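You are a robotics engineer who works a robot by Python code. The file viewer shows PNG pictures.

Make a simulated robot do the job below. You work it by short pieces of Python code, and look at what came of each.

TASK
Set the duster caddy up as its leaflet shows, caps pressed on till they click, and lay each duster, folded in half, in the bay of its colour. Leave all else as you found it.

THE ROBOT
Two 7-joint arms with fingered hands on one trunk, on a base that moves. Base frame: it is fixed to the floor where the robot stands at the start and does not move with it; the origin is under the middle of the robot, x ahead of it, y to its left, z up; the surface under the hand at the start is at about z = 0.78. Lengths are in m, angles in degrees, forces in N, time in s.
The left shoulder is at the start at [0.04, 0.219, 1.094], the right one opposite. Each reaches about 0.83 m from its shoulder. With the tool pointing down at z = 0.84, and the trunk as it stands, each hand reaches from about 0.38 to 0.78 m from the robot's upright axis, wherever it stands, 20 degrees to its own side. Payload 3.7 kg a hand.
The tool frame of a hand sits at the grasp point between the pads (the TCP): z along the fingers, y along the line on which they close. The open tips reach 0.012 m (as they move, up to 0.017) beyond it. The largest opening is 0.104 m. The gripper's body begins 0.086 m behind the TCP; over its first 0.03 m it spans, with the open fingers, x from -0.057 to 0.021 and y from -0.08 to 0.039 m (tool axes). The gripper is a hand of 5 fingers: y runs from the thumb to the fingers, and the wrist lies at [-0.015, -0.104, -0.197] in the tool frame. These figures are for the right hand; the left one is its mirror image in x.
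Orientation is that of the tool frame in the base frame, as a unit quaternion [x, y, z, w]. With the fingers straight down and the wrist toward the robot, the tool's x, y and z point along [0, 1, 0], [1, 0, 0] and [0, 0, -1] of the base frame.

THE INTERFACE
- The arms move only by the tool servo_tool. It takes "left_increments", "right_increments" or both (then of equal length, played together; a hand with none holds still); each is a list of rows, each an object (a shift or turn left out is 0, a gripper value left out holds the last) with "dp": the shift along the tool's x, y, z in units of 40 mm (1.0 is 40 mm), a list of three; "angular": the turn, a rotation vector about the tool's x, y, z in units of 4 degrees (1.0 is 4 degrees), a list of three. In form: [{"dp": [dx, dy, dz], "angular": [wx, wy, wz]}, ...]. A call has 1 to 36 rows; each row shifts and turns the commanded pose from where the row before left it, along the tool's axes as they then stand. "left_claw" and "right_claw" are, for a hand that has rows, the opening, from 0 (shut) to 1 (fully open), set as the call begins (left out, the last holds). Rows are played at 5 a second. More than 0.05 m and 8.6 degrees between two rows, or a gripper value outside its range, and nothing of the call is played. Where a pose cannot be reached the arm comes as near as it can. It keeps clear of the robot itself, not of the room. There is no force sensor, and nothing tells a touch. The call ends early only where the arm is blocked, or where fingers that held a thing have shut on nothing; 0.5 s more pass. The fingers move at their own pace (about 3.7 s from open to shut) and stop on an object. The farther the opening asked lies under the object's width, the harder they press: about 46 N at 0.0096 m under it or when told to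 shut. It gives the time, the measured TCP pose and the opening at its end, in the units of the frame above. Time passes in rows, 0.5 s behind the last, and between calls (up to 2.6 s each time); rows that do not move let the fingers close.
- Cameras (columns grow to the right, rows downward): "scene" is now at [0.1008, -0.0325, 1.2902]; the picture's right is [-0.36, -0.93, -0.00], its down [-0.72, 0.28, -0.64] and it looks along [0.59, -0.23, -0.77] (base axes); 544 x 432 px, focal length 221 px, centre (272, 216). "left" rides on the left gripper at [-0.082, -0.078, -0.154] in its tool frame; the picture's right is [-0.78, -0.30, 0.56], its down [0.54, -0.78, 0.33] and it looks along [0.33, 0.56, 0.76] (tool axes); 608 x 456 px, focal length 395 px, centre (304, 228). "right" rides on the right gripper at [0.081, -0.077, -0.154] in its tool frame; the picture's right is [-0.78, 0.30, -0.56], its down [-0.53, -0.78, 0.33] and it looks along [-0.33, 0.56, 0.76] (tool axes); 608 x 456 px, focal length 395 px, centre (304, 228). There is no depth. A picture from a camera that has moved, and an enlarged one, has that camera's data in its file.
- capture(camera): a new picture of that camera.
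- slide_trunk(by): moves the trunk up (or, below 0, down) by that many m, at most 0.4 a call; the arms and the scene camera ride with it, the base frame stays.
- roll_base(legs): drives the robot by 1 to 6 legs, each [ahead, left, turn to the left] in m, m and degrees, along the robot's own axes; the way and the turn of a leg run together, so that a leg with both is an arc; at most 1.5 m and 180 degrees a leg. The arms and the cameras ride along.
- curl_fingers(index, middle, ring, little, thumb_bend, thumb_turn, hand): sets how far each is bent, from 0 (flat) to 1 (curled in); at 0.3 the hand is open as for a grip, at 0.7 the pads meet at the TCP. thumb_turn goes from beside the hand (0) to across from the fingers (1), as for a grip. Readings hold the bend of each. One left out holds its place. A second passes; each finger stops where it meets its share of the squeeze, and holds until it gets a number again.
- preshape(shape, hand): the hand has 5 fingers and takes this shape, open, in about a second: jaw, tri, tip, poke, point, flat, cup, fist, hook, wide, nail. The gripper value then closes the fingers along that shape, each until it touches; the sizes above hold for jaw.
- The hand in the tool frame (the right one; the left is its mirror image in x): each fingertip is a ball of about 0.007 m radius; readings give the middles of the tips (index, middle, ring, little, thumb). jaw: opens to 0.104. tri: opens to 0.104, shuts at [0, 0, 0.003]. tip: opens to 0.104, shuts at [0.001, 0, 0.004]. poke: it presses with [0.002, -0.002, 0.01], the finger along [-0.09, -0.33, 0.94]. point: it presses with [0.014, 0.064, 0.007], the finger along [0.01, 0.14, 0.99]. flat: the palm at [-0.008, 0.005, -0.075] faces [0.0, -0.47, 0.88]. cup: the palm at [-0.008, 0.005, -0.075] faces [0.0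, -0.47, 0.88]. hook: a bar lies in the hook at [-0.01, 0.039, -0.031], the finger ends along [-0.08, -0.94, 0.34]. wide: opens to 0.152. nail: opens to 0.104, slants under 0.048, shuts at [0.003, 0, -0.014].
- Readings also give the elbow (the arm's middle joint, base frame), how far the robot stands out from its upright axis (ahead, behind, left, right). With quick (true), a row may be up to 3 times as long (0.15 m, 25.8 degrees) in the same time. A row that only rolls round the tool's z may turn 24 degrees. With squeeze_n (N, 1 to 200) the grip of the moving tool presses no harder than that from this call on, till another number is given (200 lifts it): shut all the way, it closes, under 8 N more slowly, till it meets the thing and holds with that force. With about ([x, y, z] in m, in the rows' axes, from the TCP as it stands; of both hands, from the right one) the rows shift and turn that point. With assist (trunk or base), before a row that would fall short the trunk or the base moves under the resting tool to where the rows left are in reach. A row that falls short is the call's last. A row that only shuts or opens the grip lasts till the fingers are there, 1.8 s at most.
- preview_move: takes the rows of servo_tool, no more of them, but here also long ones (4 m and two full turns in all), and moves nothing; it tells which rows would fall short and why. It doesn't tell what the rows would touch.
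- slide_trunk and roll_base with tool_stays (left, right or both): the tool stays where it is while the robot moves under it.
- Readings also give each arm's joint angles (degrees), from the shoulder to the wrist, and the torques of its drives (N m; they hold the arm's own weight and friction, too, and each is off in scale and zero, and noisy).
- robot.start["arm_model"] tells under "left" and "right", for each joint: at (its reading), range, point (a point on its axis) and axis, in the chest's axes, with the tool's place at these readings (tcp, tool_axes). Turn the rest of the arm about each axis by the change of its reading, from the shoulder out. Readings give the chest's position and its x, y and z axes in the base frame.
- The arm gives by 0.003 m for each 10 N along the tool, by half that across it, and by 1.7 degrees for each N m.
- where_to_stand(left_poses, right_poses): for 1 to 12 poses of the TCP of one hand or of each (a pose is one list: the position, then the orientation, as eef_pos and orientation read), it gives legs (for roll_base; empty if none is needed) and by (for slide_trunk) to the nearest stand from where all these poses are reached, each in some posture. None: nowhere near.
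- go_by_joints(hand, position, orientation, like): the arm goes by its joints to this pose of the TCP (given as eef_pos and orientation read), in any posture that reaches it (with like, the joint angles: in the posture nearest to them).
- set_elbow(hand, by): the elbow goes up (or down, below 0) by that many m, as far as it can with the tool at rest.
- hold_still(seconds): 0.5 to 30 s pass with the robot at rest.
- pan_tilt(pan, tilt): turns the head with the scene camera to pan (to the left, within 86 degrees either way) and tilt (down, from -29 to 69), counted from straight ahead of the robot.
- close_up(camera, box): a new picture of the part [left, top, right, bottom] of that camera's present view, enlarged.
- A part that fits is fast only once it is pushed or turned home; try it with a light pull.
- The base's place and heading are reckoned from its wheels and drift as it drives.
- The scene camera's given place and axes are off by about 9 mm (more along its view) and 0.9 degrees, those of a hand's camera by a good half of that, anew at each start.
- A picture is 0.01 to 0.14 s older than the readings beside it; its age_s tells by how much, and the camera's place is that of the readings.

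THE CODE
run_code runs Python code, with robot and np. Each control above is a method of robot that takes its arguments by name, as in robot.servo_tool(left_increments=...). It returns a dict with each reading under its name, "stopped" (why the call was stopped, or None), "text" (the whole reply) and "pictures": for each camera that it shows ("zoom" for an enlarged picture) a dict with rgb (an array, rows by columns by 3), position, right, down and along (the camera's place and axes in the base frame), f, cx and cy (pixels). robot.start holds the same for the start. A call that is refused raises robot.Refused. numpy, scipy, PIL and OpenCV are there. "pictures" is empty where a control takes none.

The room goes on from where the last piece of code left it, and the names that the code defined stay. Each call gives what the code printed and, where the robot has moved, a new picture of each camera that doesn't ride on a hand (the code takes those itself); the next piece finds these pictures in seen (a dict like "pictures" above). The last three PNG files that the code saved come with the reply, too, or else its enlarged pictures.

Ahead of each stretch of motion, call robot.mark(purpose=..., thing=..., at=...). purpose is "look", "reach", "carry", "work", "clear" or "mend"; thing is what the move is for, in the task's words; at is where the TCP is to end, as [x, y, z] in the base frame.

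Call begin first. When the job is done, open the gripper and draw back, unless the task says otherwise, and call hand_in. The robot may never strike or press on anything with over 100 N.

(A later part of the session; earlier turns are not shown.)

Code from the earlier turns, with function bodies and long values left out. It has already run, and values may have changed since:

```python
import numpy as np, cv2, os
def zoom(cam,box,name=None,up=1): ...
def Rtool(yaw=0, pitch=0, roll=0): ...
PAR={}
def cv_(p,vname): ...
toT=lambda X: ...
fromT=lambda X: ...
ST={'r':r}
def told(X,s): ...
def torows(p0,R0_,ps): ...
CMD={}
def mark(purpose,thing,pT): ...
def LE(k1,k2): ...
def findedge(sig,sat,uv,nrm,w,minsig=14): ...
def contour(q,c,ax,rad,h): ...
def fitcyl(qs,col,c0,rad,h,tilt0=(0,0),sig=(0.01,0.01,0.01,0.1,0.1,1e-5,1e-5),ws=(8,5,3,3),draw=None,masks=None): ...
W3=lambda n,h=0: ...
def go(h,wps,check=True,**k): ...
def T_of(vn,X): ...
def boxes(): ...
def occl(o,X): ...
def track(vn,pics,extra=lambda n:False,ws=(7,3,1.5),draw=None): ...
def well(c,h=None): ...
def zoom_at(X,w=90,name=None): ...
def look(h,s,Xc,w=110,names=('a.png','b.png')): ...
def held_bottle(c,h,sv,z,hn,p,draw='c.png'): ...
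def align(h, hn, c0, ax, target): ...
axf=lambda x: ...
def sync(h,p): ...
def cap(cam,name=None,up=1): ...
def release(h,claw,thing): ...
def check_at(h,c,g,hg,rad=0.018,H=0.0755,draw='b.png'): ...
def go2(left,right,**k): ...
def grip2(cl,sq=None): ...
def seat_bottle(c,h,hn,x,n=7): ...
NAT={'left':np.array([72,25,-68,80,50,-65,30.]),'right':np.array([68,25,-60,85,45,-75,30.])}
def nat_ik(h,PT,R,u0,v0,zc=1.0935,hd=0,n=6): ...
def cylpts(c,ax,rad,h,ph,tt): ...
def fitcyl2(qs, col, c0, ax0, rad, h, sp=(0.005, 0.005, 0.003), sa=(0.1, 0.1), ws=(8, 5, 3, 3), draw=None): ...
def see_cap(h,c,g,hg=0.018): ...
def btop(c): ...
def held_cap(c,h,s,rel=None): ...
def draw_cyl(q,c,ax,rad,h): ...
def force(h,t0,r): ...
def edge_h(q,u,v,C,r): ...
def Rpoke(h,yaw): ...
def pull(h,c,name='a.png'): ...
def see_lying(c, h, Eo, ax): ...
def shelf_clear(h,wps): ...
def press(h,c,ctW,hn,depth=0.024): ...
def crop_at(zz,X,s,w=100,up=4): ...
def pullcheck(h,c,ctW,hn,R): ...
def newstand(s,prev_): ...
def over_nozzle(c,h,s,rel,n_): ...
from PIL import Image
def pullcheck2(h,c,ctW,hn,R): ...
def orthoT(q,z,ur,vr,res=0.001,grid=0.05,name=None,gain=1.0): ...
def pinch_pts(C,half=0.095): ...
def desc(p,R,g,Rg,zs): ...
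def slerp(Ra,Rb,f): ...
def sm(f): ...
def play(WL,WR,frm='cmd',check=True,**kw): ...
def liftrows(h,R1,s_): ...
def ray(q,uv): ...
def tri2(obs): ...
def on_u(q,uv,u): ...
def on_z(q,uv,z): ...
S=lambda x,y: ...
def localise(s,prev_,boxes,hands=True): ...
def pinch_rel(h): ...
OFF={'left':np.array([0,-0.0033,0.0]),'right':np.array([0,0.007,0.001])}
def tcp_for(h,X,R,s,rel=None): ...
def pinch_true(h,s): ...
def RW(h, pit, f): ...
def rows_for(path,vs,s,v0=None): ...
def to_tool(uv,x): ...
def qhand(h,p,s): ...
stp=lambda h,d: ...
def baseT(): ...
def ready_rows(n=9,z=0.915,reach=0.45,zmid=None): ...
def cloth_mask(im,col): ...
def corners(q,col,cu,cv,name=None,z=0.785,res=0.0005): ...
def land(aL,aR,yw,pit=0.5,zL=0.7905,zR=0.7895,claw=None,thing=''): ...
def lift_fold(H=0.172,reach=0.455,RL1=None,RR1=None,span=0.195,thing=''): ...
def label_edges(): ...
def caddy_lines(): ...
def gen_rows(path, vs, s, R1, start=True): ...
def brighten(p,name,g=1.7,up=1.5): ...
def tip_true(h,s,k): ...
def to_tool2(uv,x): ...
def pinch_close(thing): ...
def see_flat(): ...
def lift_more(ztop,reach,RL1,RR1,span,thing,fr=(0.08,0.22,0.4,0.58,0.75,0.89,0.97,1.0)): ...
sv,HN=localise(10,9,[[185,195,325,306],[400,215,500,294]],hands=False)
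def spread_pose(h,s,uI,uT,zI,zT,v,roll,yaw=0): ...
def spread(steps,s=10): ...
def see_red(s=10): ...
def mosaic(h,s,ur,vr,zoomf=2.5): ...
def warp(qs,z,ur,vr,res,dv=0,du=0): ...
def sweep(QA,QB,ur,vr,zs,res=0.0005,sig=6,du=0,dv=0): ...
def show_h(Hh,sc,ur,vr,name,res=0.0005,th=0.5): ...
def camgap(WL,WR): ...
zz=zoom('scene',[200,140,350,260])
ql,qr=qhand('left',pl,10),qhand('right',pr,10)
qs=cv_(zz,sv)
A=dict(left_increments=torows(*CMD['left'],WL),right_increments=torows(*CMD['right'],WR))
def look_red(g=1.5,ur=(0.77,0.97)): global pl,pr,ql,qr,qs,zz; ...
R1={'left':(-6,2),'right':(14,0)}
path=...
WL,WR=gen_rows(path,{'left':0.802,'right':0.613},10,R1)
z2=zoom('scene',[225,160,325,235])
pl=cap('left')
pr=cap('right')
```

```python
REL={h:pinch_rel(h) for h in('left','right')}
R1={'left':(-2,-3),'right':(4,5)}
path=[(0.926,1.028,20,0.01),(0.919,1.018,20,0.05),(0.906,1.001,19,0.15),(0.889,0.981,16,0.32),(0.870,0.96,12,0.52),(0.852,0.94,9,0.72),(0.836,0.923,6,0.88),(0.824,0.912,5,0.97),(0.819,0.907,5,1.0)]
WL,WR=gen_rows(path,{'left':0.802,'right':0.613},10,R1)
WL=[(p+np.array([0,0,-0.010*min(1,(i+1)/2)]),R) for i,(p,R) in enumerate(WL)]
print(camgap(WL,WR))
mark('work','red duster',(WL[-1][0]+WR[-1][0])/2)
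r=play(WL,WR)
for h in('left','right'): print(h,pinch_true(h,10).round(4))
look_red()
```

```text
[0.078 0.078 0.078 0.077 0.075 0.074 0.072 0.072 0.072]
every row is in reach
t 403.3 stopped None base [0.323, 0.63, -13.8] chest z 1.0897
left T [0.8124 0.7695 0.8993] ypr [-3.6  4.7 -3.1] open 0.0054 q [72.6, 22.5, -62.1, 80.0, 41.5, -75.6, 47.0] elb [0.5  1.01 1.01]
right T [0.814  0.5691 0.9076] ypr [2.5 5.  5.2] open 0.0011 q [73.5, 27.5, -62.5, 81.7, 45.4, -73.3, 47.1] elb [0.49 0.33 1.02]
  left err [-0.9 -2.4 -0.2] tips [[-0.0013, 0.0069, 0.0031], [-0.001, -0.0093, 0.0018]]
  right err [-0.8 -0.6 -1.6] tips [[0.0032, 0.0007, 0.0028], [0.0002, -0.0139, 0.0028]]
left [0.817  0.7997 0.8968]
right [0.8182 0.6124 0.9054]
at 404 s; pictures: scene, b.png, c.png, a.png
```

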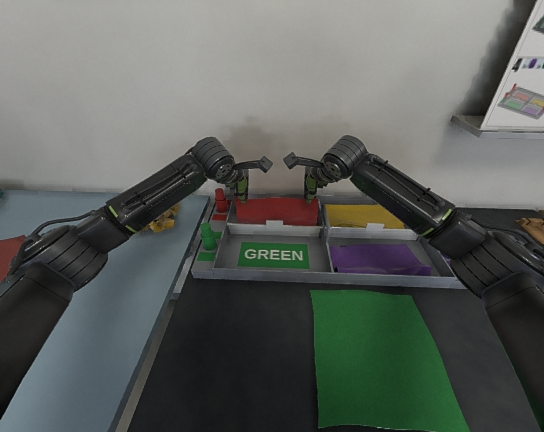

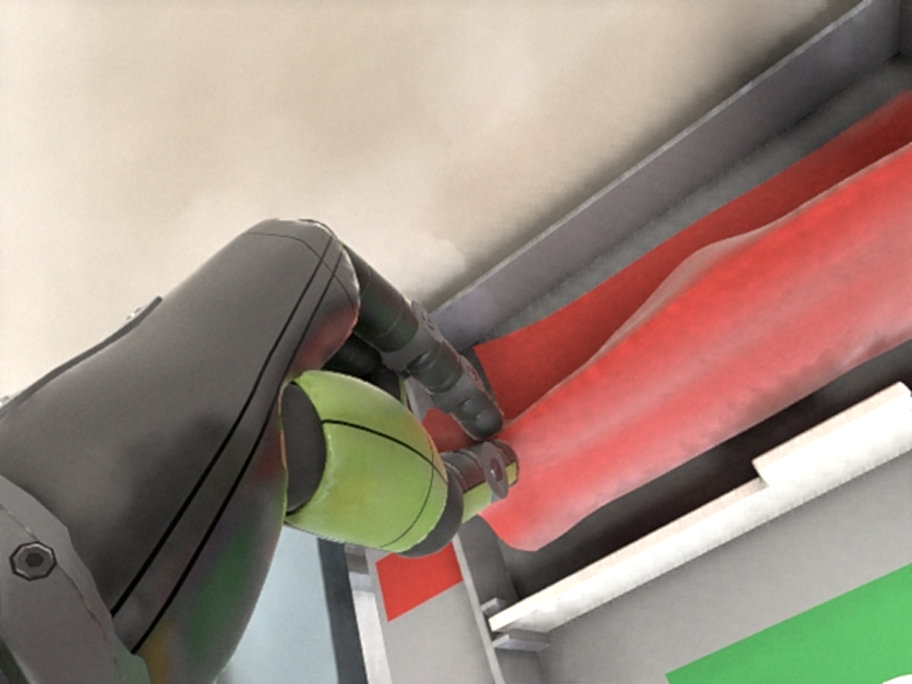

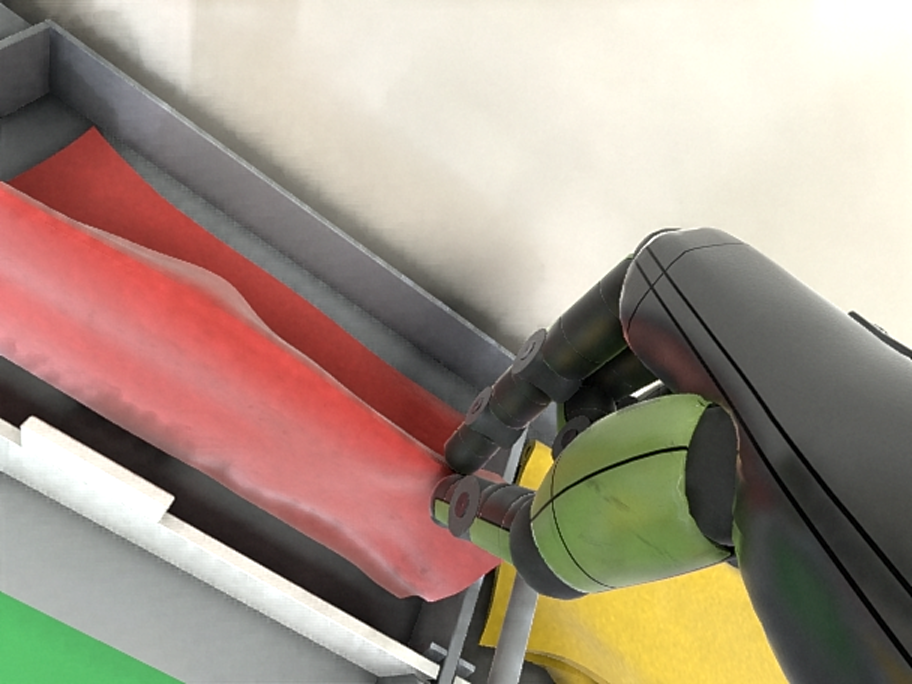

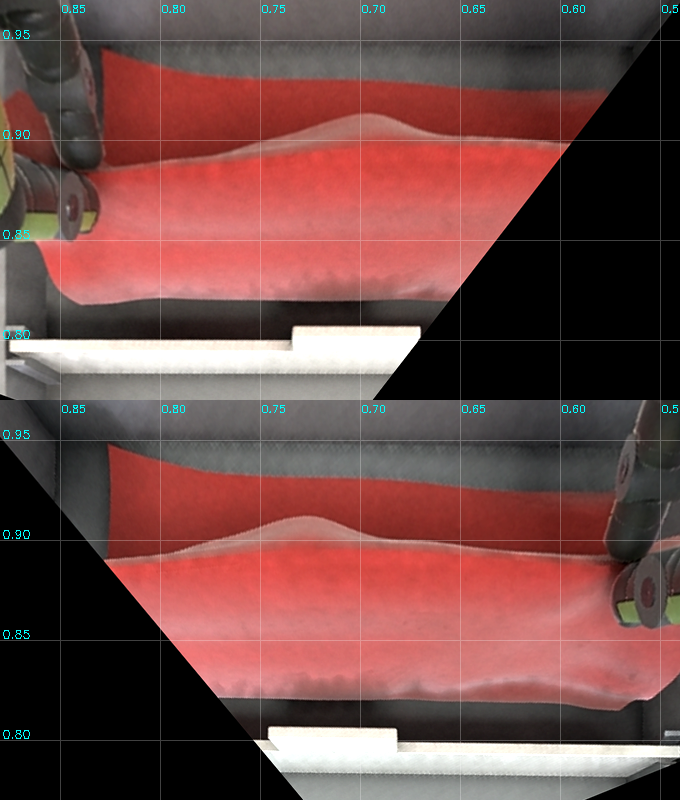

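```python
REL={h:pinch_rel(h) for h in('left','right')}
R1={'left':(-2,-3),'right':(4,5)}
path=[(0.822,0.906,5,0.1),(0.832,0.902,6,0.25),(0.849,0.892,7,0.45),(0.868,0.877,8,0.65),(0.886,0.859,8,0.8),(0.899,0.84,8,0.92),(0.907,0.824,8,1.0),(0.910,0.813,8,1.0),(0.910,0.809,8,1.0)]
WL,WR=gen_rows(path,{'left':0.801,'right':0.611},10,R1)
n=len(WL)
WL=[(p+np.array([0.002*(i+1)/n,0,-0.010*(1-(i+1)/n)]),R) for i,(p,R) in enumerate(WL)]
print(camgap(WL,WR))
mark('work','red duster',(WL[-1][0]+WR[-1][0])/2)
r=play(WL,WR)
for h in('left','right'): print(h,pinch_true(h,10).round(4))
look_red(); brighten(zoom('scene',[215,170,335,245]),'d.png',1.5,1.3)
```

```text
[0.07  0.071 0.071 0.072 0.072 0.073 0.073 0.073 0.073]
every row is in reach
t 406.0 stopped None base [0.323, 0.63, -13.8] chest z 1.0897
left T [0.9069 0.7665 0.8112] ypr [-3.6  7.7 -2.9] open 0.0054 q [71.2, 7.5, -62.4, 41.4, 39.2, -50.4, 33.1] elb [0.51 0.93 1.  ]
right T [0.9049 0.5645 0.8101] ypr [2.5 7.7 5.2] open 0.0011 q [70.3, 13.5, -62.9, 45.8, 43.4, -49.4, 32.5] elb [0.51 0.41 0.99]
  left err [-0.3 -1.9 -0.3] tips [[-0.0015, 0.008, 0.0033], [-0.0004, -0.0076, 0.0019]]
  right err [-0.6 -0.8 -1.4] tips [[0.0032, 0.0007, 0.0028], [0.0002, -0.0139, 0.0028]]
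left [0.9131 0.7993 0.8087]
right [0.9094 0.6102 0.8076]
at 407 s; pictures: scene, c.png, a.png, d.png
```

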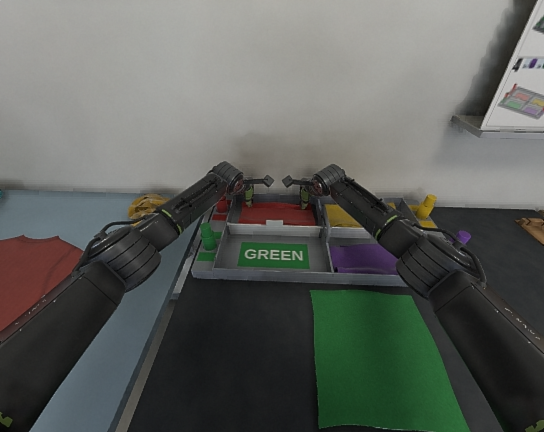

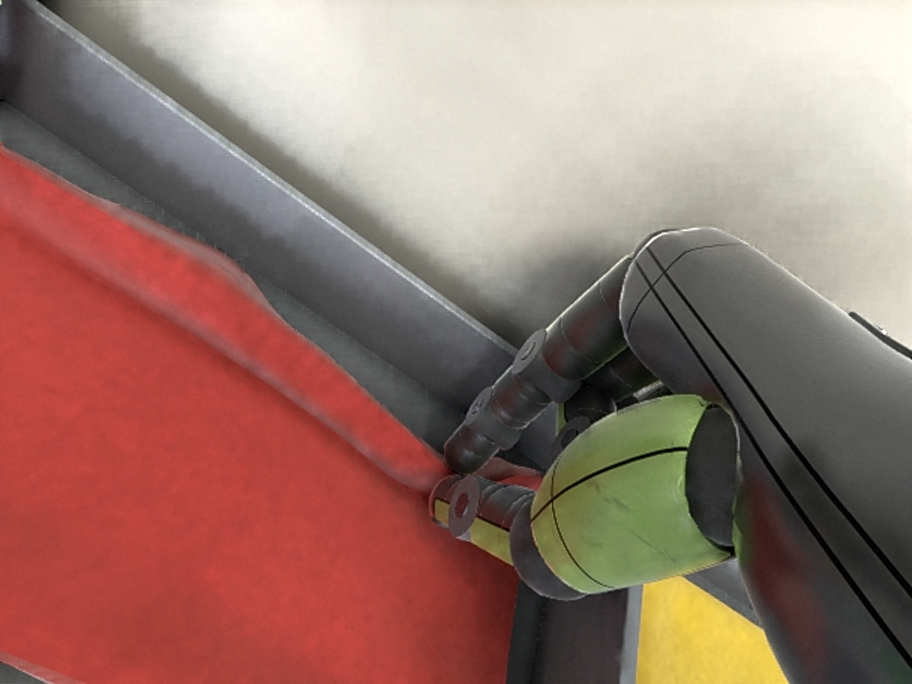

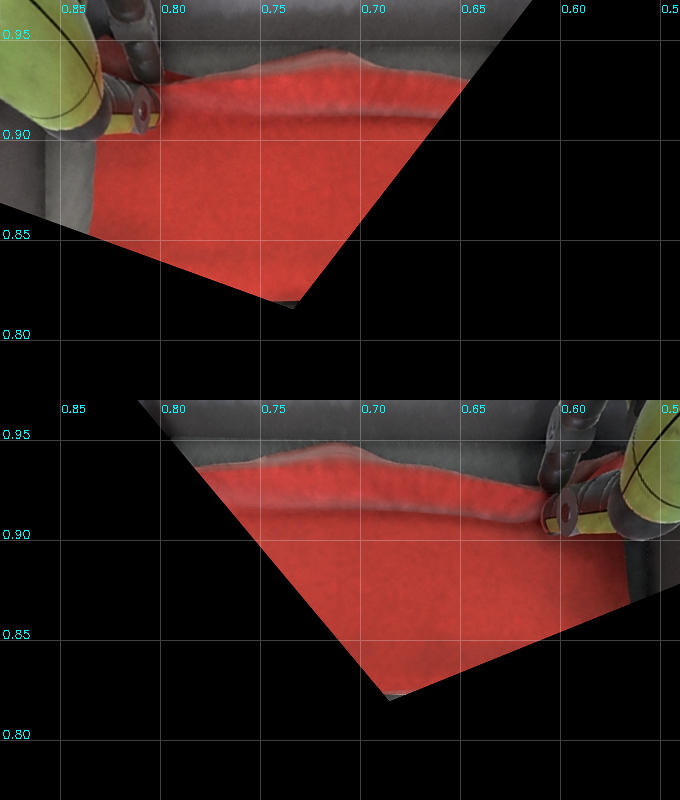

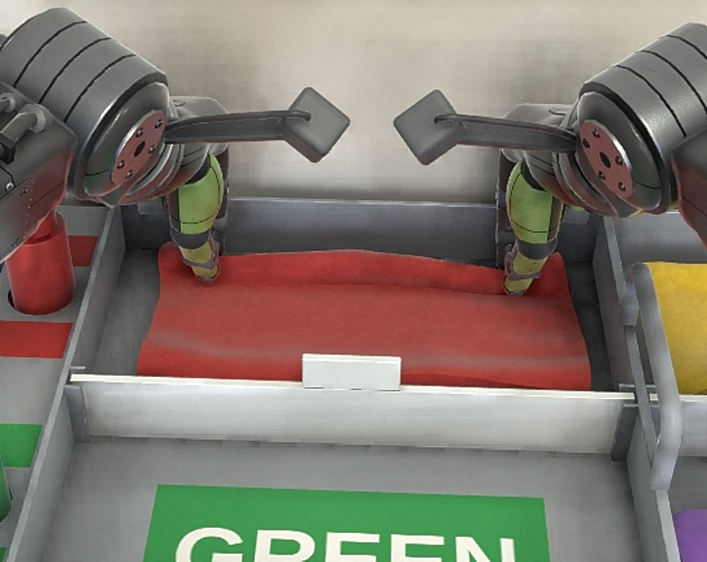

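```python
mark('clear','red duster',(CMD['left'][0]+CMD['right'][0])/2+[-0.02,0,0.1])
D=[[0,0,-0.002],[0,0,-0.004],[0,0,-0.004],[0,0,-0.004],[0,0,-0.003],[0,0,0.002],[0,0,0.012],[-0.001,0,0.028],[-0.006,0,0.05],[-0.016,0,0.074],[-0.03,0,0.092],[-0.04,0,0.1]]
WL=[stp('left',d) for d in D]; WR=[stp('right',d) for d in D]
r=play(WL,WR,left_claw=0.22,right_claw=0.22)
look_red(); brighten(zoom('scene',[215,170,335,245]),'d.png',1.5,1.3)
```

```text
every row is in reach
t 410.4 stopped None base [0.323, 0.63, -13.8] chest z 1.0894
left T [0.8673 0.7669 0.9115] ypr [-3.5  7.8 -3. ] open 0.0232 q [76.2, 16.5, -61.9, 64.7, 41.1, -67.9, 40.7] elb [0.51 0.98 1.02]
right T [0.8649 0.5633 0.9095] ypr [2.5 7.8 5.3] open 0.0214 q [76.0, 22.9, -63.2, 67.9, 45.7, -65.3, 40.7] elb [0.5  0.36 1.03]
  left err [ 0.1 -1.5 -0. ] tips [[0.0001, 0.0176, 0.0042], [-0.0001, -0.0193, 0.0031]]
  right err [-0.6 -2.  -2. ] tips [[-0.0004, 0.0188, 0.0031], [-0.0002, -0.0195, 0.0037]]
at 410 s; pictures: scene, c.png, a.png, d.png
```

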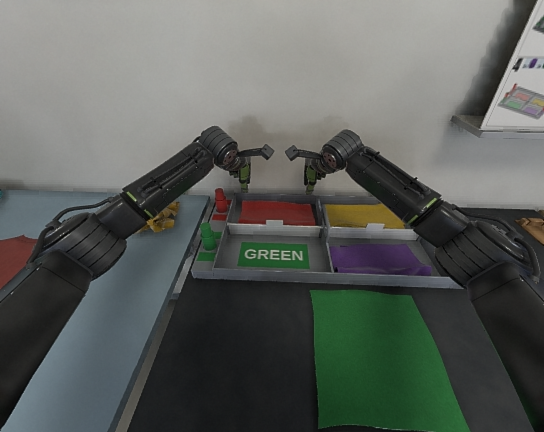

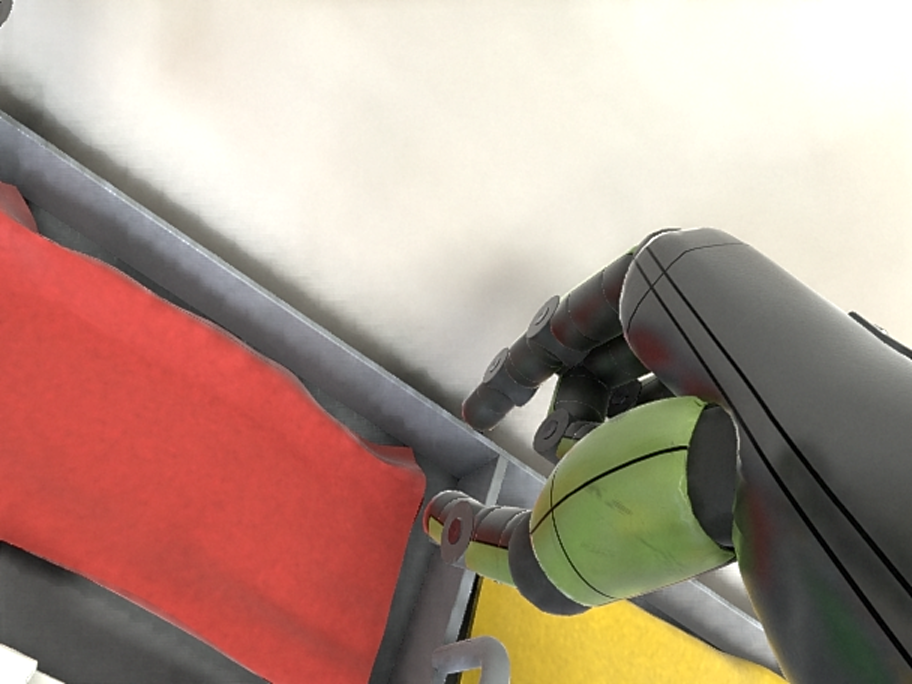

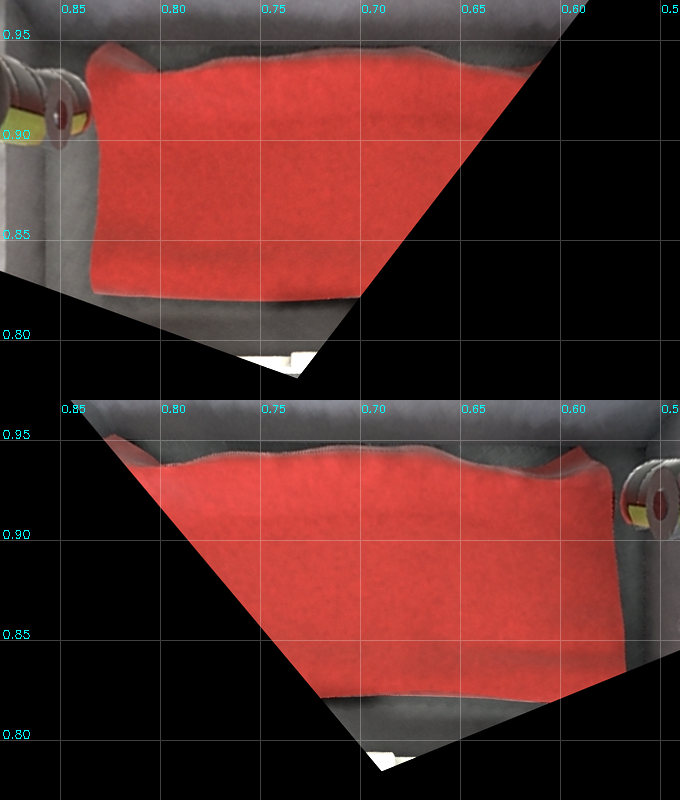

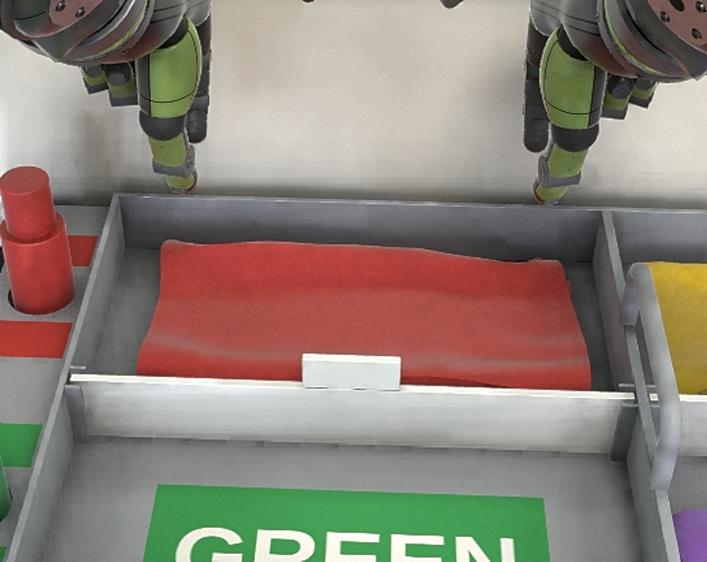

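```python
zg=zoom('scene',[290,275,480,432]); qg=cv_(zg,sv)
C=corners(qg,'G',0.46,0.475,'a.png'); print(C)
print(ST['r']['trunk travel left (down, up)'], ST['r']['stands out'], ST['r']['head pan, tilt'])
AM=robot.start['arm_model']
for h in('left','right'): print(h,[j['range'] for j in AM[h]['joints']] if 'joints' in AM[h] else AM[h])
```

```text
[(np.float64(0.599), np.float64(0.6115)), (np.float64(0.344), np.float64(0.62)), (np.float64(0.35), np.float64(0.3695)), (np.float64(0.594), np.float64(0.363))]
[-0.327, 0.144] [0.74, 0.38, 0.37, 0.4] [-0.1, 42.1]
left {'at': [83.22, 31.57, -66.96, 107.86, 54.36, -98.07, 66.54], 'range': [[-66.0, 170.0], [-23.0, 147.0], [-147.0, 147.0], [2.0, 144.0], [-164.0, 164.0], [-115.0, 115.0], [-172.0, 172.0]], 'point': [[0.0386, 0.1519, 0.0005], [0.0386, 0.2204, 0.0004], [0.1191, 0.2703, -0.0091], [0.3174, 0.3708, -0.0247], [0.3592, 0.291, 0.0081], [0.4068, 0.1106, 0.0774], [0.4399, 0.1109, 0.0334]], 'axis': [[0.0, -1.0, 0.0012], [0.1167, 0.0012, 0.9932], [-0.8462, -0.5234, 0.1001], [0.0961, -0.3346, -0.9374], [-0.2393, 0.9064, -0.3481], [-0.7292, -0.4045, -0.5519], [-0.6012, -0.0067, 0.7991]], 'slides': [False, False, False, False, False, False, False], 'tcp': [0.5113, 0.0968, -0.12], 'tool_axes': [[-0.0096, 1.0, 0.0011], [1.0, 0.0096, -0.0008], [-0.0008, 0.0011, -1.0]]}
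right {'at': [-2.8, 109.46, 12.4, 121.79, 87.82, -58.27, 41.27], 'range': [[-66.0, 170.0], [-23.0, 147.0], [-147.0, 147.0], [2.0, 144.0], [-164.0, 164.0], [-115.0, 115.0], [-172.0, 172.0]], 'point': [[0.0386, -0.1493, 0.0008], [0.0386, -0.2178, 0.0009], [0.0401, -0.3075, 0.0327], [0.0633, -0.5154, 0.1099], [0.1516, -0.4784, 0.1131], [0.3167, -0.3674, 0.1045], [0.3496, -0.3679, 0.0604]], 'axis': [[0.0, -1.0, 0.0012], [-0.9989, 0.0001, 0.0476], [0.0158, -0.9425, 0.3338], [-0.1707, 0.3264, 0.9297], [0.829, 0.5575, -0.0435], [0.5256, -0.7503, 0.401], [0.5983, -0.009, -0.8012]], 'slides': [False, False, False, False, False, False, False], 'tcp': [0.4203, -0.3545, -0.0933], 'tool_axes': [[0.0038, 1.0, -0.0084], [1.0, -0.0038, -0.0043], [-0.0043, -0.0084, -1.0]]}
at 410 s; pictures: a.png
```

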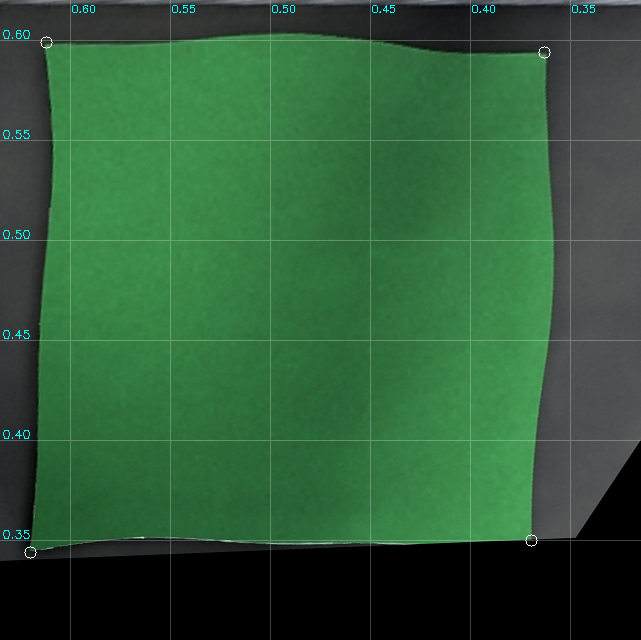

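```python
b=baseT(); print(b, toT(told(fromT(np.array([0.566,0.4875,0.79])),10)), OFF, NAT)
ya=-np.degrees(PAR['s10_a'])
for (u0,v0) in((b[0],b[1]),(0.11,0.58),(0.11,0.47)):
  print('base',u0,v0)
  for nm,u,vl,vr_,z,pit in(('pick',0.566,0.583,0.392,0.79,0),('lift',0.57,0.583,0.392,1.0,15),('hi',0.66,0.803,0.612,1.07,20),('far',0.757,0.803,0.612,1.02,20),('mid',0.65,0.803,0.612,0.89,5),('end',0.735,0.803,0.612,0.805,8)):
    o=[]
    for h,v,rl in(('left',vl,-8),('right',vr_,8)):
        R=Rtool(ya,pit,rl); p=tcp_for(h,[u,v,z],R,10,np.array([0,0,0.003])); e=nat_ik(h,p,R,u0,v0); o.append((e[0],e[1],e[3],e[4]))
    print(' ',nm,o)
```

```text
[0.16621209 0.68818787 0.        ] [0.55218357 0.4595049  0.79      ] {'left': array([ 0.    , -0.0033,  0.    ]), 'right': array([0.   , 0.007, 0.001])} {'left': array([ 72.,  25., -68.,  80.,  50., -65.,  30.]), 'right': array([ 68.,  25., -60.,  85.,  45., -75.,  30.])}
base 0.1662120949899485 0.6881878664137085
  pick [(0.0, -23, [74, 0, -97, 104, 35, -90, 107], [0.34, 0.2, 1.0]), (0.0, -16, [43, 90, -68, 128, 45, -41, 62], [0.06, -0.54, 1.09])]
  lift [(0.0, -11, [99, -2, -83, 113, 49, -104, 107], [0.35, 0.19, 1.14]), (0.0, -6, [70, 103, -56, 138, 73, -53, 50], [-0.01, -0.53, 1.12])]
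  hi [(0.0, -20, [93, 39, -66, 124, 51, -92, 76], [0.29, 0.41, 1.11]), (0.0, -18, [86, 41, -58, 126, 49, -97, 74], [0.29, -0.41, 1.09])]
  far [(0.0, -25, [84, 35, -68, 106, 41, -78, 66], [0.31, 0.39, 1.07]), (0.0, -25, [77, 37, -60, 109, 38, -82, 63], [0.3, -0.4, 1.05])]
  mid [(0.0, -22, [69, 40, -70, 122, 41, -86, 76], [0.28, 0.41, 1.01]), (0.0, -19, [65, 43, -65, 125, 40, -87, 75], [0.26, -0.42, 1.0])]
  end [(0.0, -25, [58, 33, -68, 101, 28, -69, 66], [0.28, 0.38, 0.95]), (0.0, -25, [50, 35, -58, 104, 26, -72, 62], [0.25, -0.39, 0.93])]
base 0.11 0.58
  pick [(0.0, -25, [58, 20, -76, 112, 26, -89, 82], [0.3, 0.31, 0.93]), (0.0, -19, [38, 62, -52, 125, 38, -68, 63], [0.15, -0.49, 0.97])]
  lift [(0.0, -22, [104, 21, -89, 122, 52, -89, 102], [0.33, 0.32, 1.17]), (0.0, -8, [78, 70, -60, 136, 56, -77, 68], [0.16, -0.51, 1.08])]
  hi [(0.0, -25, [74, 48, -44, 114, 51, -85, 51], [0.26, 0.45, 1.05]), (0.0, -25, [101, 24, -79, 107, 48, -87, 83], [0.33, -0.33, 1.15])]
  far [(0.0, -25, [77, 42, -57, 94, 47, -68, 46], [0.28, 0.42, 1.05]), (0.0, -25, [77, 14, -57, 87, 27, -83, 59], [0.35, -0.28, 1.03])]
  mid [(0.0, -25, [64, 52, -60, 112, 49, -72, 56], [0.23, 0.46, 1.01]), (0.0, -25, [74, 23, -75, 104, 38, -86, 79], [0.33, -0.32, 1.02])]
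  end [(0.0, -25, [60, 42, -65, 89, 41, -55, 50], [0.26, 0.42, 0.98]), (0.0, -25, [58, 14, -62, 81, 21, -71, 62], [0.31, -0.28, 0.94])]
base 0.11 0.47
  pick [(0.0, -22, [53, 40, -70, 122, 30, -82, 75], [0.25, 0.41, 0.94]), (0.0, -20, [44, 42, -60, 124, 28, -85, 71], [0.22, -0.42, 0.92])]
  lift [(0.0, -11, [75, 38, -58, 133, 44, -100, 77], [0.29, 0.4, 1.04]), (0.0, -9, [67, 38, -49, 135, 41, -106, 72], [0.28, -0.4, 1.01])]
  hi [(0.0, -25, [76, 67, -48, 109, 66, -69, 39], [0.18, 0.51, 1.07]), (0.0, -17, [89, 0, -66, 91, 31, -98, 76], [0.36, -0.2, 1.1])]
  far [(0.0, -25, [75, 54, -53, 89, 59, -60, 31], [0.23, 0.47, 1.05]), (0.0, -24, [106, 1, -100, 71, 53, -65, 87], [0.34, -0.2, 1.18])]
  mid [(0.0, -25, [68, 68, -66, 106, 63, -57, 42], [0.17, 0.51, 1.05]), (0.0, -25, [78, 4, -79, 88, 37, -87, 84], [0.35, -0.22, 1.03])]
  end [(0.0, -25, [61, 54, -67, 84, 57, -44, 35], [0.22, 0.46, 1.0]), (0.0, -22, [72, -1, -83, 65, 30, -66, 78], [0.34, -0.19, 1.0])]
at 410 s; pictures: none, as the robot has not moved
```

```python
rel0=np.array([0,0,0.0035])
GP={'left':np.array([0.567,0.585]),'right':np.array([0.563,0.391])}
RG={'left':Rtool(ya-1,0,-8),'right':Rtool(ya-1,0,8)}
def appr(n=13,zend=0.825):
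    out=[]
    for h in('left','right'):
        p,R=CMD[h]; g=tcp_for(h,np.r_[GP[h],zend],RG[h],10,rel0); W=[]
        for i in range(1,n+1):
            t=i/n; f=sm(min(1,t*1.08))*0.75+0.25*min(1,t*1.08); x=p+(g-p)*f; x[2]=p[2]+(g[2]-p[2])*sm((t-0.58)/0.42); W.append((x,slerp(R,RG[h],f)))
        out.append(W)
    return out
WL,WR=appr(14)
for a,b_ in zip(WL,WR): print(a[0].round(3),b_[0].round(3))
print(camgap(WL,WR))
pv=robot.preview_move(left_increments=torows(*CMD['left'],WL),right_increments=torows(*CMD['right'],WR)); print(pv['text'])
# whole job in one preview: approach, land, lift
WL2=WL+[(WL[-1][0]+[0,0,-0.036],WL[-1][1])]; WR2=WR+[(WR[-1][0]+[0,0,-0.036],WR[-1][1])]
for (u,dv,z,pit) in((0.568,0,0.83,2),(0.575,0.02,0.88,8),(0.585,0.06,0.93,14),(0.595,0.12,0.98,20),(0.605,0.18,1.03,24),(0.63,0.215,1.065,24),(0.70,0.22,1.065,22),(0.757,0.22,1.02,20)):
    for h,W,rl,yw in(('left',WL2,-8,0),('right',WR2,8,0)):
        R=Rtool(ya+yw,pit,rl); W.append((tcp_for(h,[u,GP[h][1]+dv,z],R,10,rel0),R))
pv=robot.preview_move(left_increments=torows(*CMD['left'],WL2),right_increments=torows(*CMD['right'],WR2)); print(pv['text'])
```

```text
[0.857 0.762 0.912] [0.855 0.559 0.912]
[0.84  0.75  0.912] [0.838 0.547 0.912]
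[0.817 0.735 0.912] [0.815 0.532 0.912]
[0.79  0.717 0.912] [0.787 0.513 0.912]
[0.76  0.697 0.912] [0.755 0.493 0.912]
[0.727 0.675 0.912] [0.722 0.471 0.912]
[0.694 0.653 0.912] [0.689 0.449 0.912]
[0.662 0.632 0.912] [0.655 0.427 0.912]
[0.632 0.611 0.907] [0.624 0.407 0.906]
[0.605 0.593 0.891] [0.597 0.388 0.891]
[0.582 0.578 0.871] [0.573 0.373 0.871]
[0.565 0.567 0.851] [0.556 0.362 0.85 ]
[0.556 0.561 0.835] [0.547 0.356 0.834]
[0.556 0.561 0.828] [0.547 0.356 0.827]
[0.073 0.074 0.075 0.076 0.077 0.078 0.08  0.081 0.083 0.084 0.085 0.086
 0.087 0.087]
every row is in reach
left fingertips at the last pose, as now bent (base frame): [[0.689, 0.407, 0.824], [0.672, 0.429, 0.874], [0.674, 0.446, 0.88], [0.676, 0.458, 0.884], [0.653, 0.417, 0.825]]
right fingertips at the last pose, as now bent (base frame): [[0.633, 0.211, 0.822], [0.607, 0.203, 0.871], [0.599, 0.186, 0.878], [0.594, 0.175, 0.882], [0.595, 0.222, 0.823]]
right hand would fall short: row 19, 20, 21 (row 19: joint 4 at its end (1 is at the shoulder); short by 0.069 m and 5.0 degrees; another posture of the arm reaches the last pose; with assist the robot looks for a place from which the rows are in reach)
left fingertips at the last pose, as now bent (base frame): [[0.929, 0.571, 1.025], [0.897, 0.596, 1.064], [0.896, 0.614, 1.069], [0.897, 0.627, 1.073], [0.895, 0.58, 1.014]]
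right fingertips at the last pose, as now bent (base frame): [[0.876, 0.374, 1.024], [0.835, 0.369, 1.062], [0.826, 0.353, 1.067], [0.82, 0.342, 1.071], [0.841, 0.383, 1.011]]
at 410 s; pictures: scene
```

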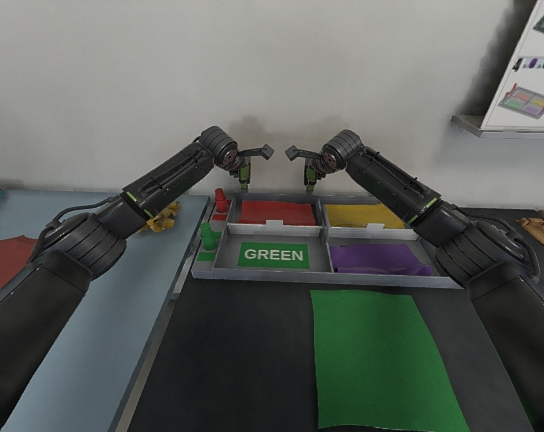

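```python
def trylift(pts):
    WL2=WL+[(WL[-1][0]+[0,0,-0.036],WL[-1][1])]; WR2=WR+[(WR[-1][0]+[0,0,-0.036],WR[-1][1])]
    for (u,dv,z,pit) in pts:
        for h,W,rl,yw in(('left',WL2,-8,0),('right',WR2,8,0)):
            R=Rtool(ya+yw,pit,rl); W.append((tcp_for(h,[u,GP[h][1]+dv,z],R,10,rel0),R))
    pv=robot.preview_move(left_increments=torows(*CMD['left'],WL2),right_increments=torows(*CMD['right'],WR2)); print(pv['text'].split('left fingertips')[0])
trylift(((0.568,0,0.83,0),(0.578,0.005,0.87,3),(0.595,0.02,0.91,6),(0.615,0.05,0.95,9),(0.635,0.10,0.99,12),(0.655,0.16,1.03,14),(0.675,0.205,1.06,16),(0.71,0.22,1.065,18),(0.757,0.22,1.02,20)))
trylift(((0.568,0,0.83,0),(0.575,0.005,0.87,2),(0.585,0.02,0.91,4),(0.6,0.05,0.95,6),(0.615,0.10,0.99,8),(0.63,0.16,1.03,10),(0.65,0.205,1.06,12),(0.70,0.22,1.065,16),(0.757,0.22,1.02,20)))
```

```text
every row is in reach

every row is in reach

at 410 s; pictures: scene
```

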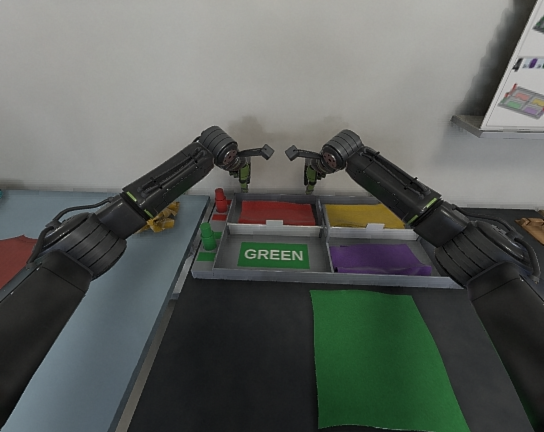

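```python
mark('reach','green duster',(WL[-1][0]+WR[-1][0])/2+[0,0,-0.036])
r=play(WL,WR,left_claw=0.3,right_claw=0.3)
def look_green(ur=(0.48,0.64),vr=(0.33,0.65),z=0.785):
    global pl,pr,ql,qr
    for h in('left','right'): print(h,[tip_true(h,10,k).round(4) for k in(0,4)])
    pl=cap('left'); pr=cap('right'); brighten(pl,'b.png',1.3); brighten(pr,'c.png',1.3)
    ql,qr=qhand('left',pl,10),qhand('right',pr,10)
    Image.fromarray(np.vstack([orthoT(x,z,ur,vr,0.0004,gain=1.4,grid=0.02) for x in(ql,qr)])).save('a.png')
look_green()
```

```text
every row is in reach
t 414.4 stopped None base [0.323, 0.63, -13.8] chest z 1.0896
left T [0.5563 0.5587 0.8286] ypr [-2.5  0.1 -8. ] open 0.031 q [66.2, 1.4, -83.1, 108.5, 30.2, -100.2, 95.4] elb [0.5  0.89 0.96]
right T [0.5463 0.3539 0.8261] ypr [-2.2 -0.2  7.9] open 0.0283 q [43.2, 93.3, -60.6, 132.4, 52.5, -46.1, 59.8] elb [0.21 0.15 1.1 ]
  left err [ 0.5 -2.1  0.1] tips [[-0.0016, 0.0224, 0.0036], [0.0001, -0.0231, 0.0033]]
  right err [-0.3 -1.7 -1.4] tips [[-0.0002, 0.0233, 0.004], [-0.0005, -0.0238, 0.0032]]
left [array([0.5899, 0.581 , 0.8253]), array([0.5445, 0.5835, 0.8253])]
right [array([0.586 , 0.3889, 0.823 ]), array([0.5389, 0.389 , 0.8239])]
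at 414 s; pictures: scene, b.png, c.png, a.png
```

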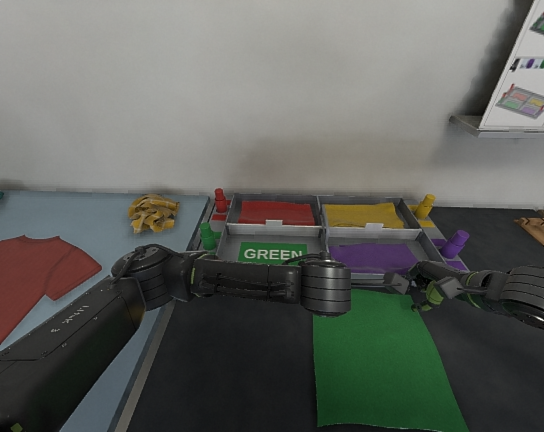

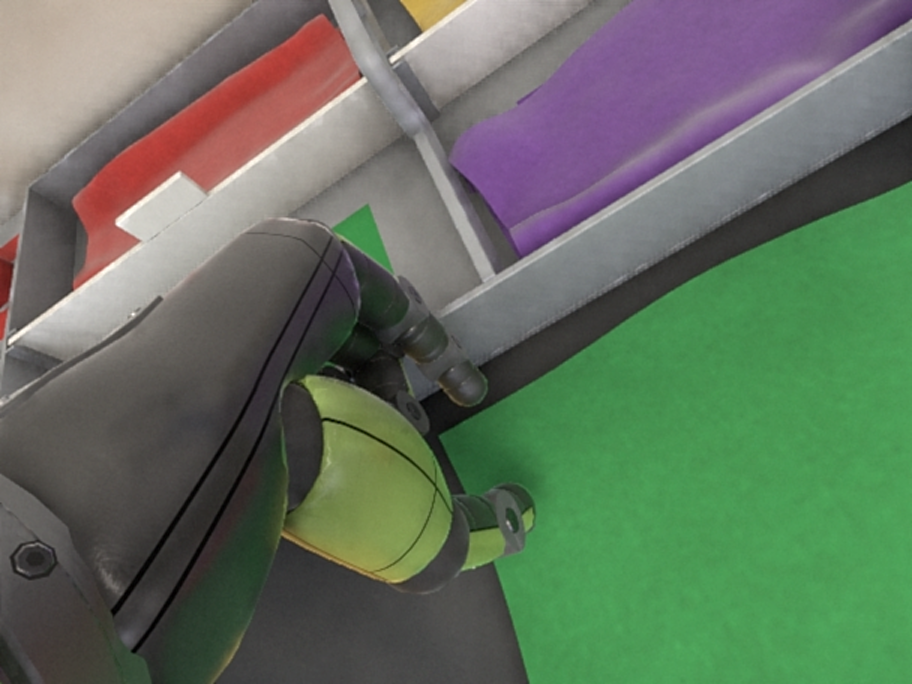

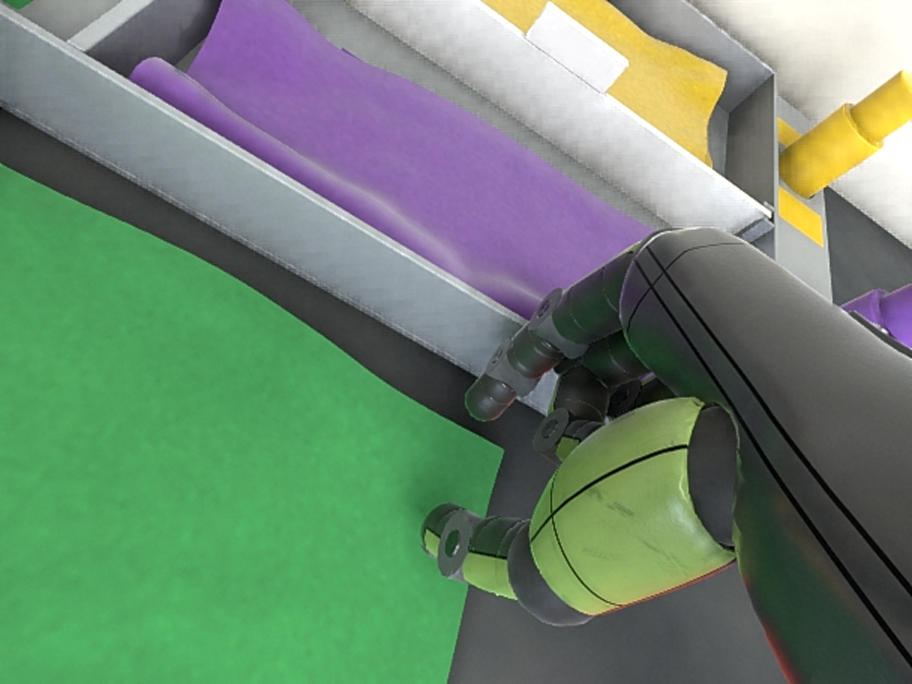

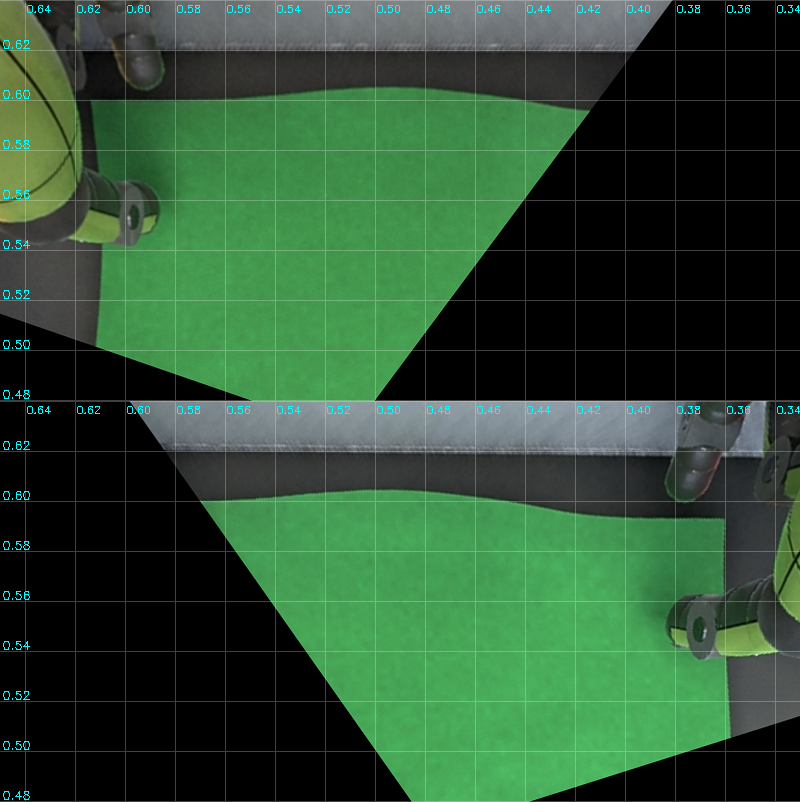

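```python
gL=CMD['left'][0]+[0.002,0.001,0]; gL[2]=0.7905; gR=CMD['right'][0]+[-0.001,0.0,0]; gR[2]=0.7895
fr=[0.3,0.6,0.82,0.94,1.0]
WL=[(CMD['left'][0]+(gL-CMD['left'][0])*f,CMD['left'][1]) for f in fr]; WR=[(CMD['right'][0]+(gR-CMD['right'][0])*f,CMD['right'][1]) for f in fr]
r=play(WL,WR)
print(r['left_joint torques'],r['right_joint torques'])
look_green()
```

```text
every row is in reach
t 415.9 stopped None base [0.323, 0.63, -13.8] chest z 1.0893
left T [0.5577 0.5595 0.7927] ypr [-2.5 -0.  -8. ] open 0.0311 q [63.9, 2.5, -87.0, 106.2, 27.3, -95.5, 96.6] elb [0.49 0.9  0.95]
right T [0.5461 0.354  0.7953] ypr [-2.1  0.2  7.9] open 0.0308 q [40.0, 91.1, -63.7, 130.3, 44.7, -42.7, 63.6] elb [0.22 0.15 1.09]
  left err [-0.  -2.2  2.2] tips [[0.0001, 0.0229, 0.0038], [0.0001, -0.0231, 0.0033]]
  right err [ 0.5 -1.7  5.8] tips [[0.0004, 0.0222, 0.0038], [-0.0005, -0.0238, 0.0032]]
[10.84, -0.93, 4.12, 3.52, -0.07, -0.43, -0.33] [1.25, 5.03, 0.59, 0.48, 0.23, -0.61, -0.11]
left [array([0.5919, 0.5835, 0.7889]), array([0.5459, 0.5844, 0.7894])]
right [array([0.5847, 0.3895, 0.7927]), array([0.5387, 0.389 , 0.793 ])]
at 416 s; pictures: scene, b.png, c.png, a.png
```

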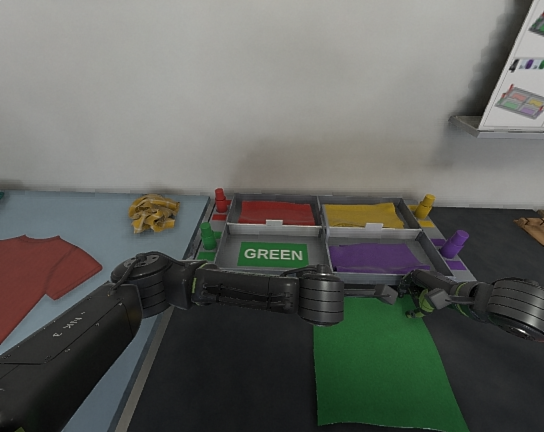

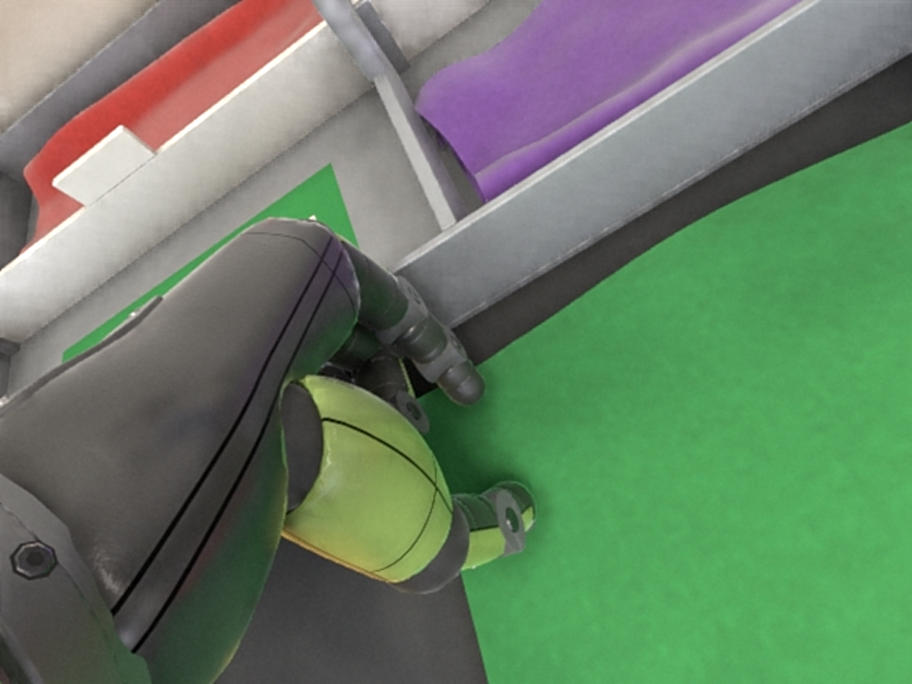

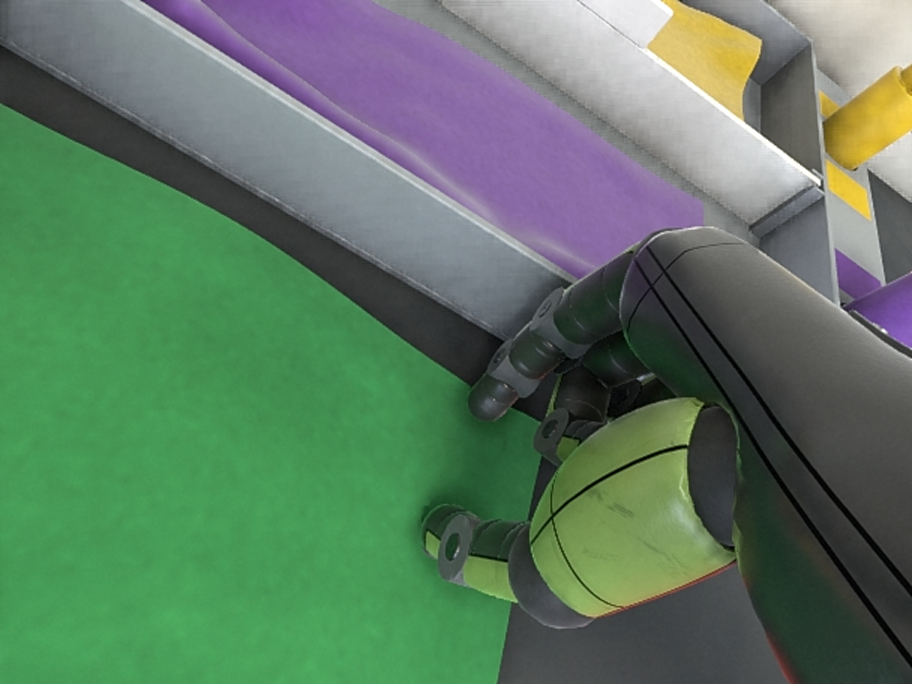

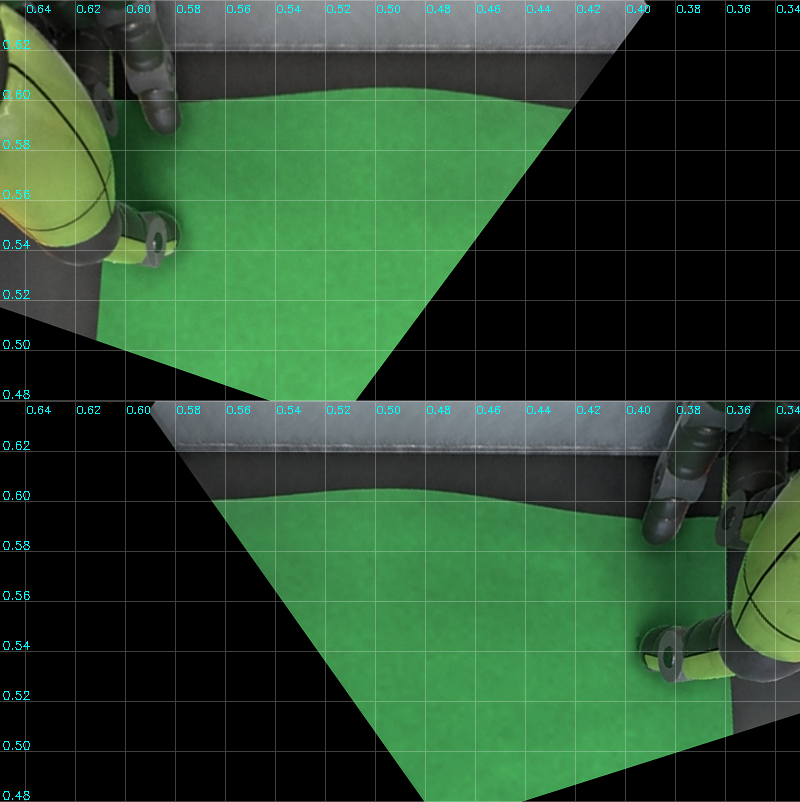

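```python
mark('work','green duster',(CMD['left'][0]+CMD['right'][0])/2)
WL=[stp('left',[0,0,-0.0008])]*7; WR=[stp('right',[0,0,0.0038])]*7
r=play(WL,WR,left_claw=0.0,right_claw=0.0,squeeze_n=20)
look_green()
```

```text
every row is in reach
t 417.8 stopped None base [0.3231, 0.6301, -13.8] chest z 1.089
left T [0.557  0.5597 0.7913] ypr [-2.5 -0.2 -8.1] open 0.011 q [63.8, 2.4, -87.1, 106.1, 27.3, -95.6, 96.7] elb [0.49 0.9  0.95]
right T [0.5459 0.3572 0.7943] ypr [-2.3 -0.   8.3] open 0.0094 q [39.9, 91.0, -63.7, 130.6, 44.5, -42.8, 64.5] elb [0.22 0.15 1.09]
  left err [-0.8 -2.1  1.6] tips [[-0.0019, 0.0067, 0.002], [-0.0014, -0.0102, 0.0012]]
  right err [0.3 1.6 1. ] tips [[0.0021, 0.0041, 0.0009], [-0.0053, -0.0097, 0.0007]]
left [array([0.5749, 0.5822, 0.7896]), array([0.558 , 0.5831, 0.7903])]
right [array([0.5664, 0.3942, 0.7947]), array([0.5525, 0.3871, 0.7938])]
at 418 s; pictures: scene, b.png, c.png, a.png
```

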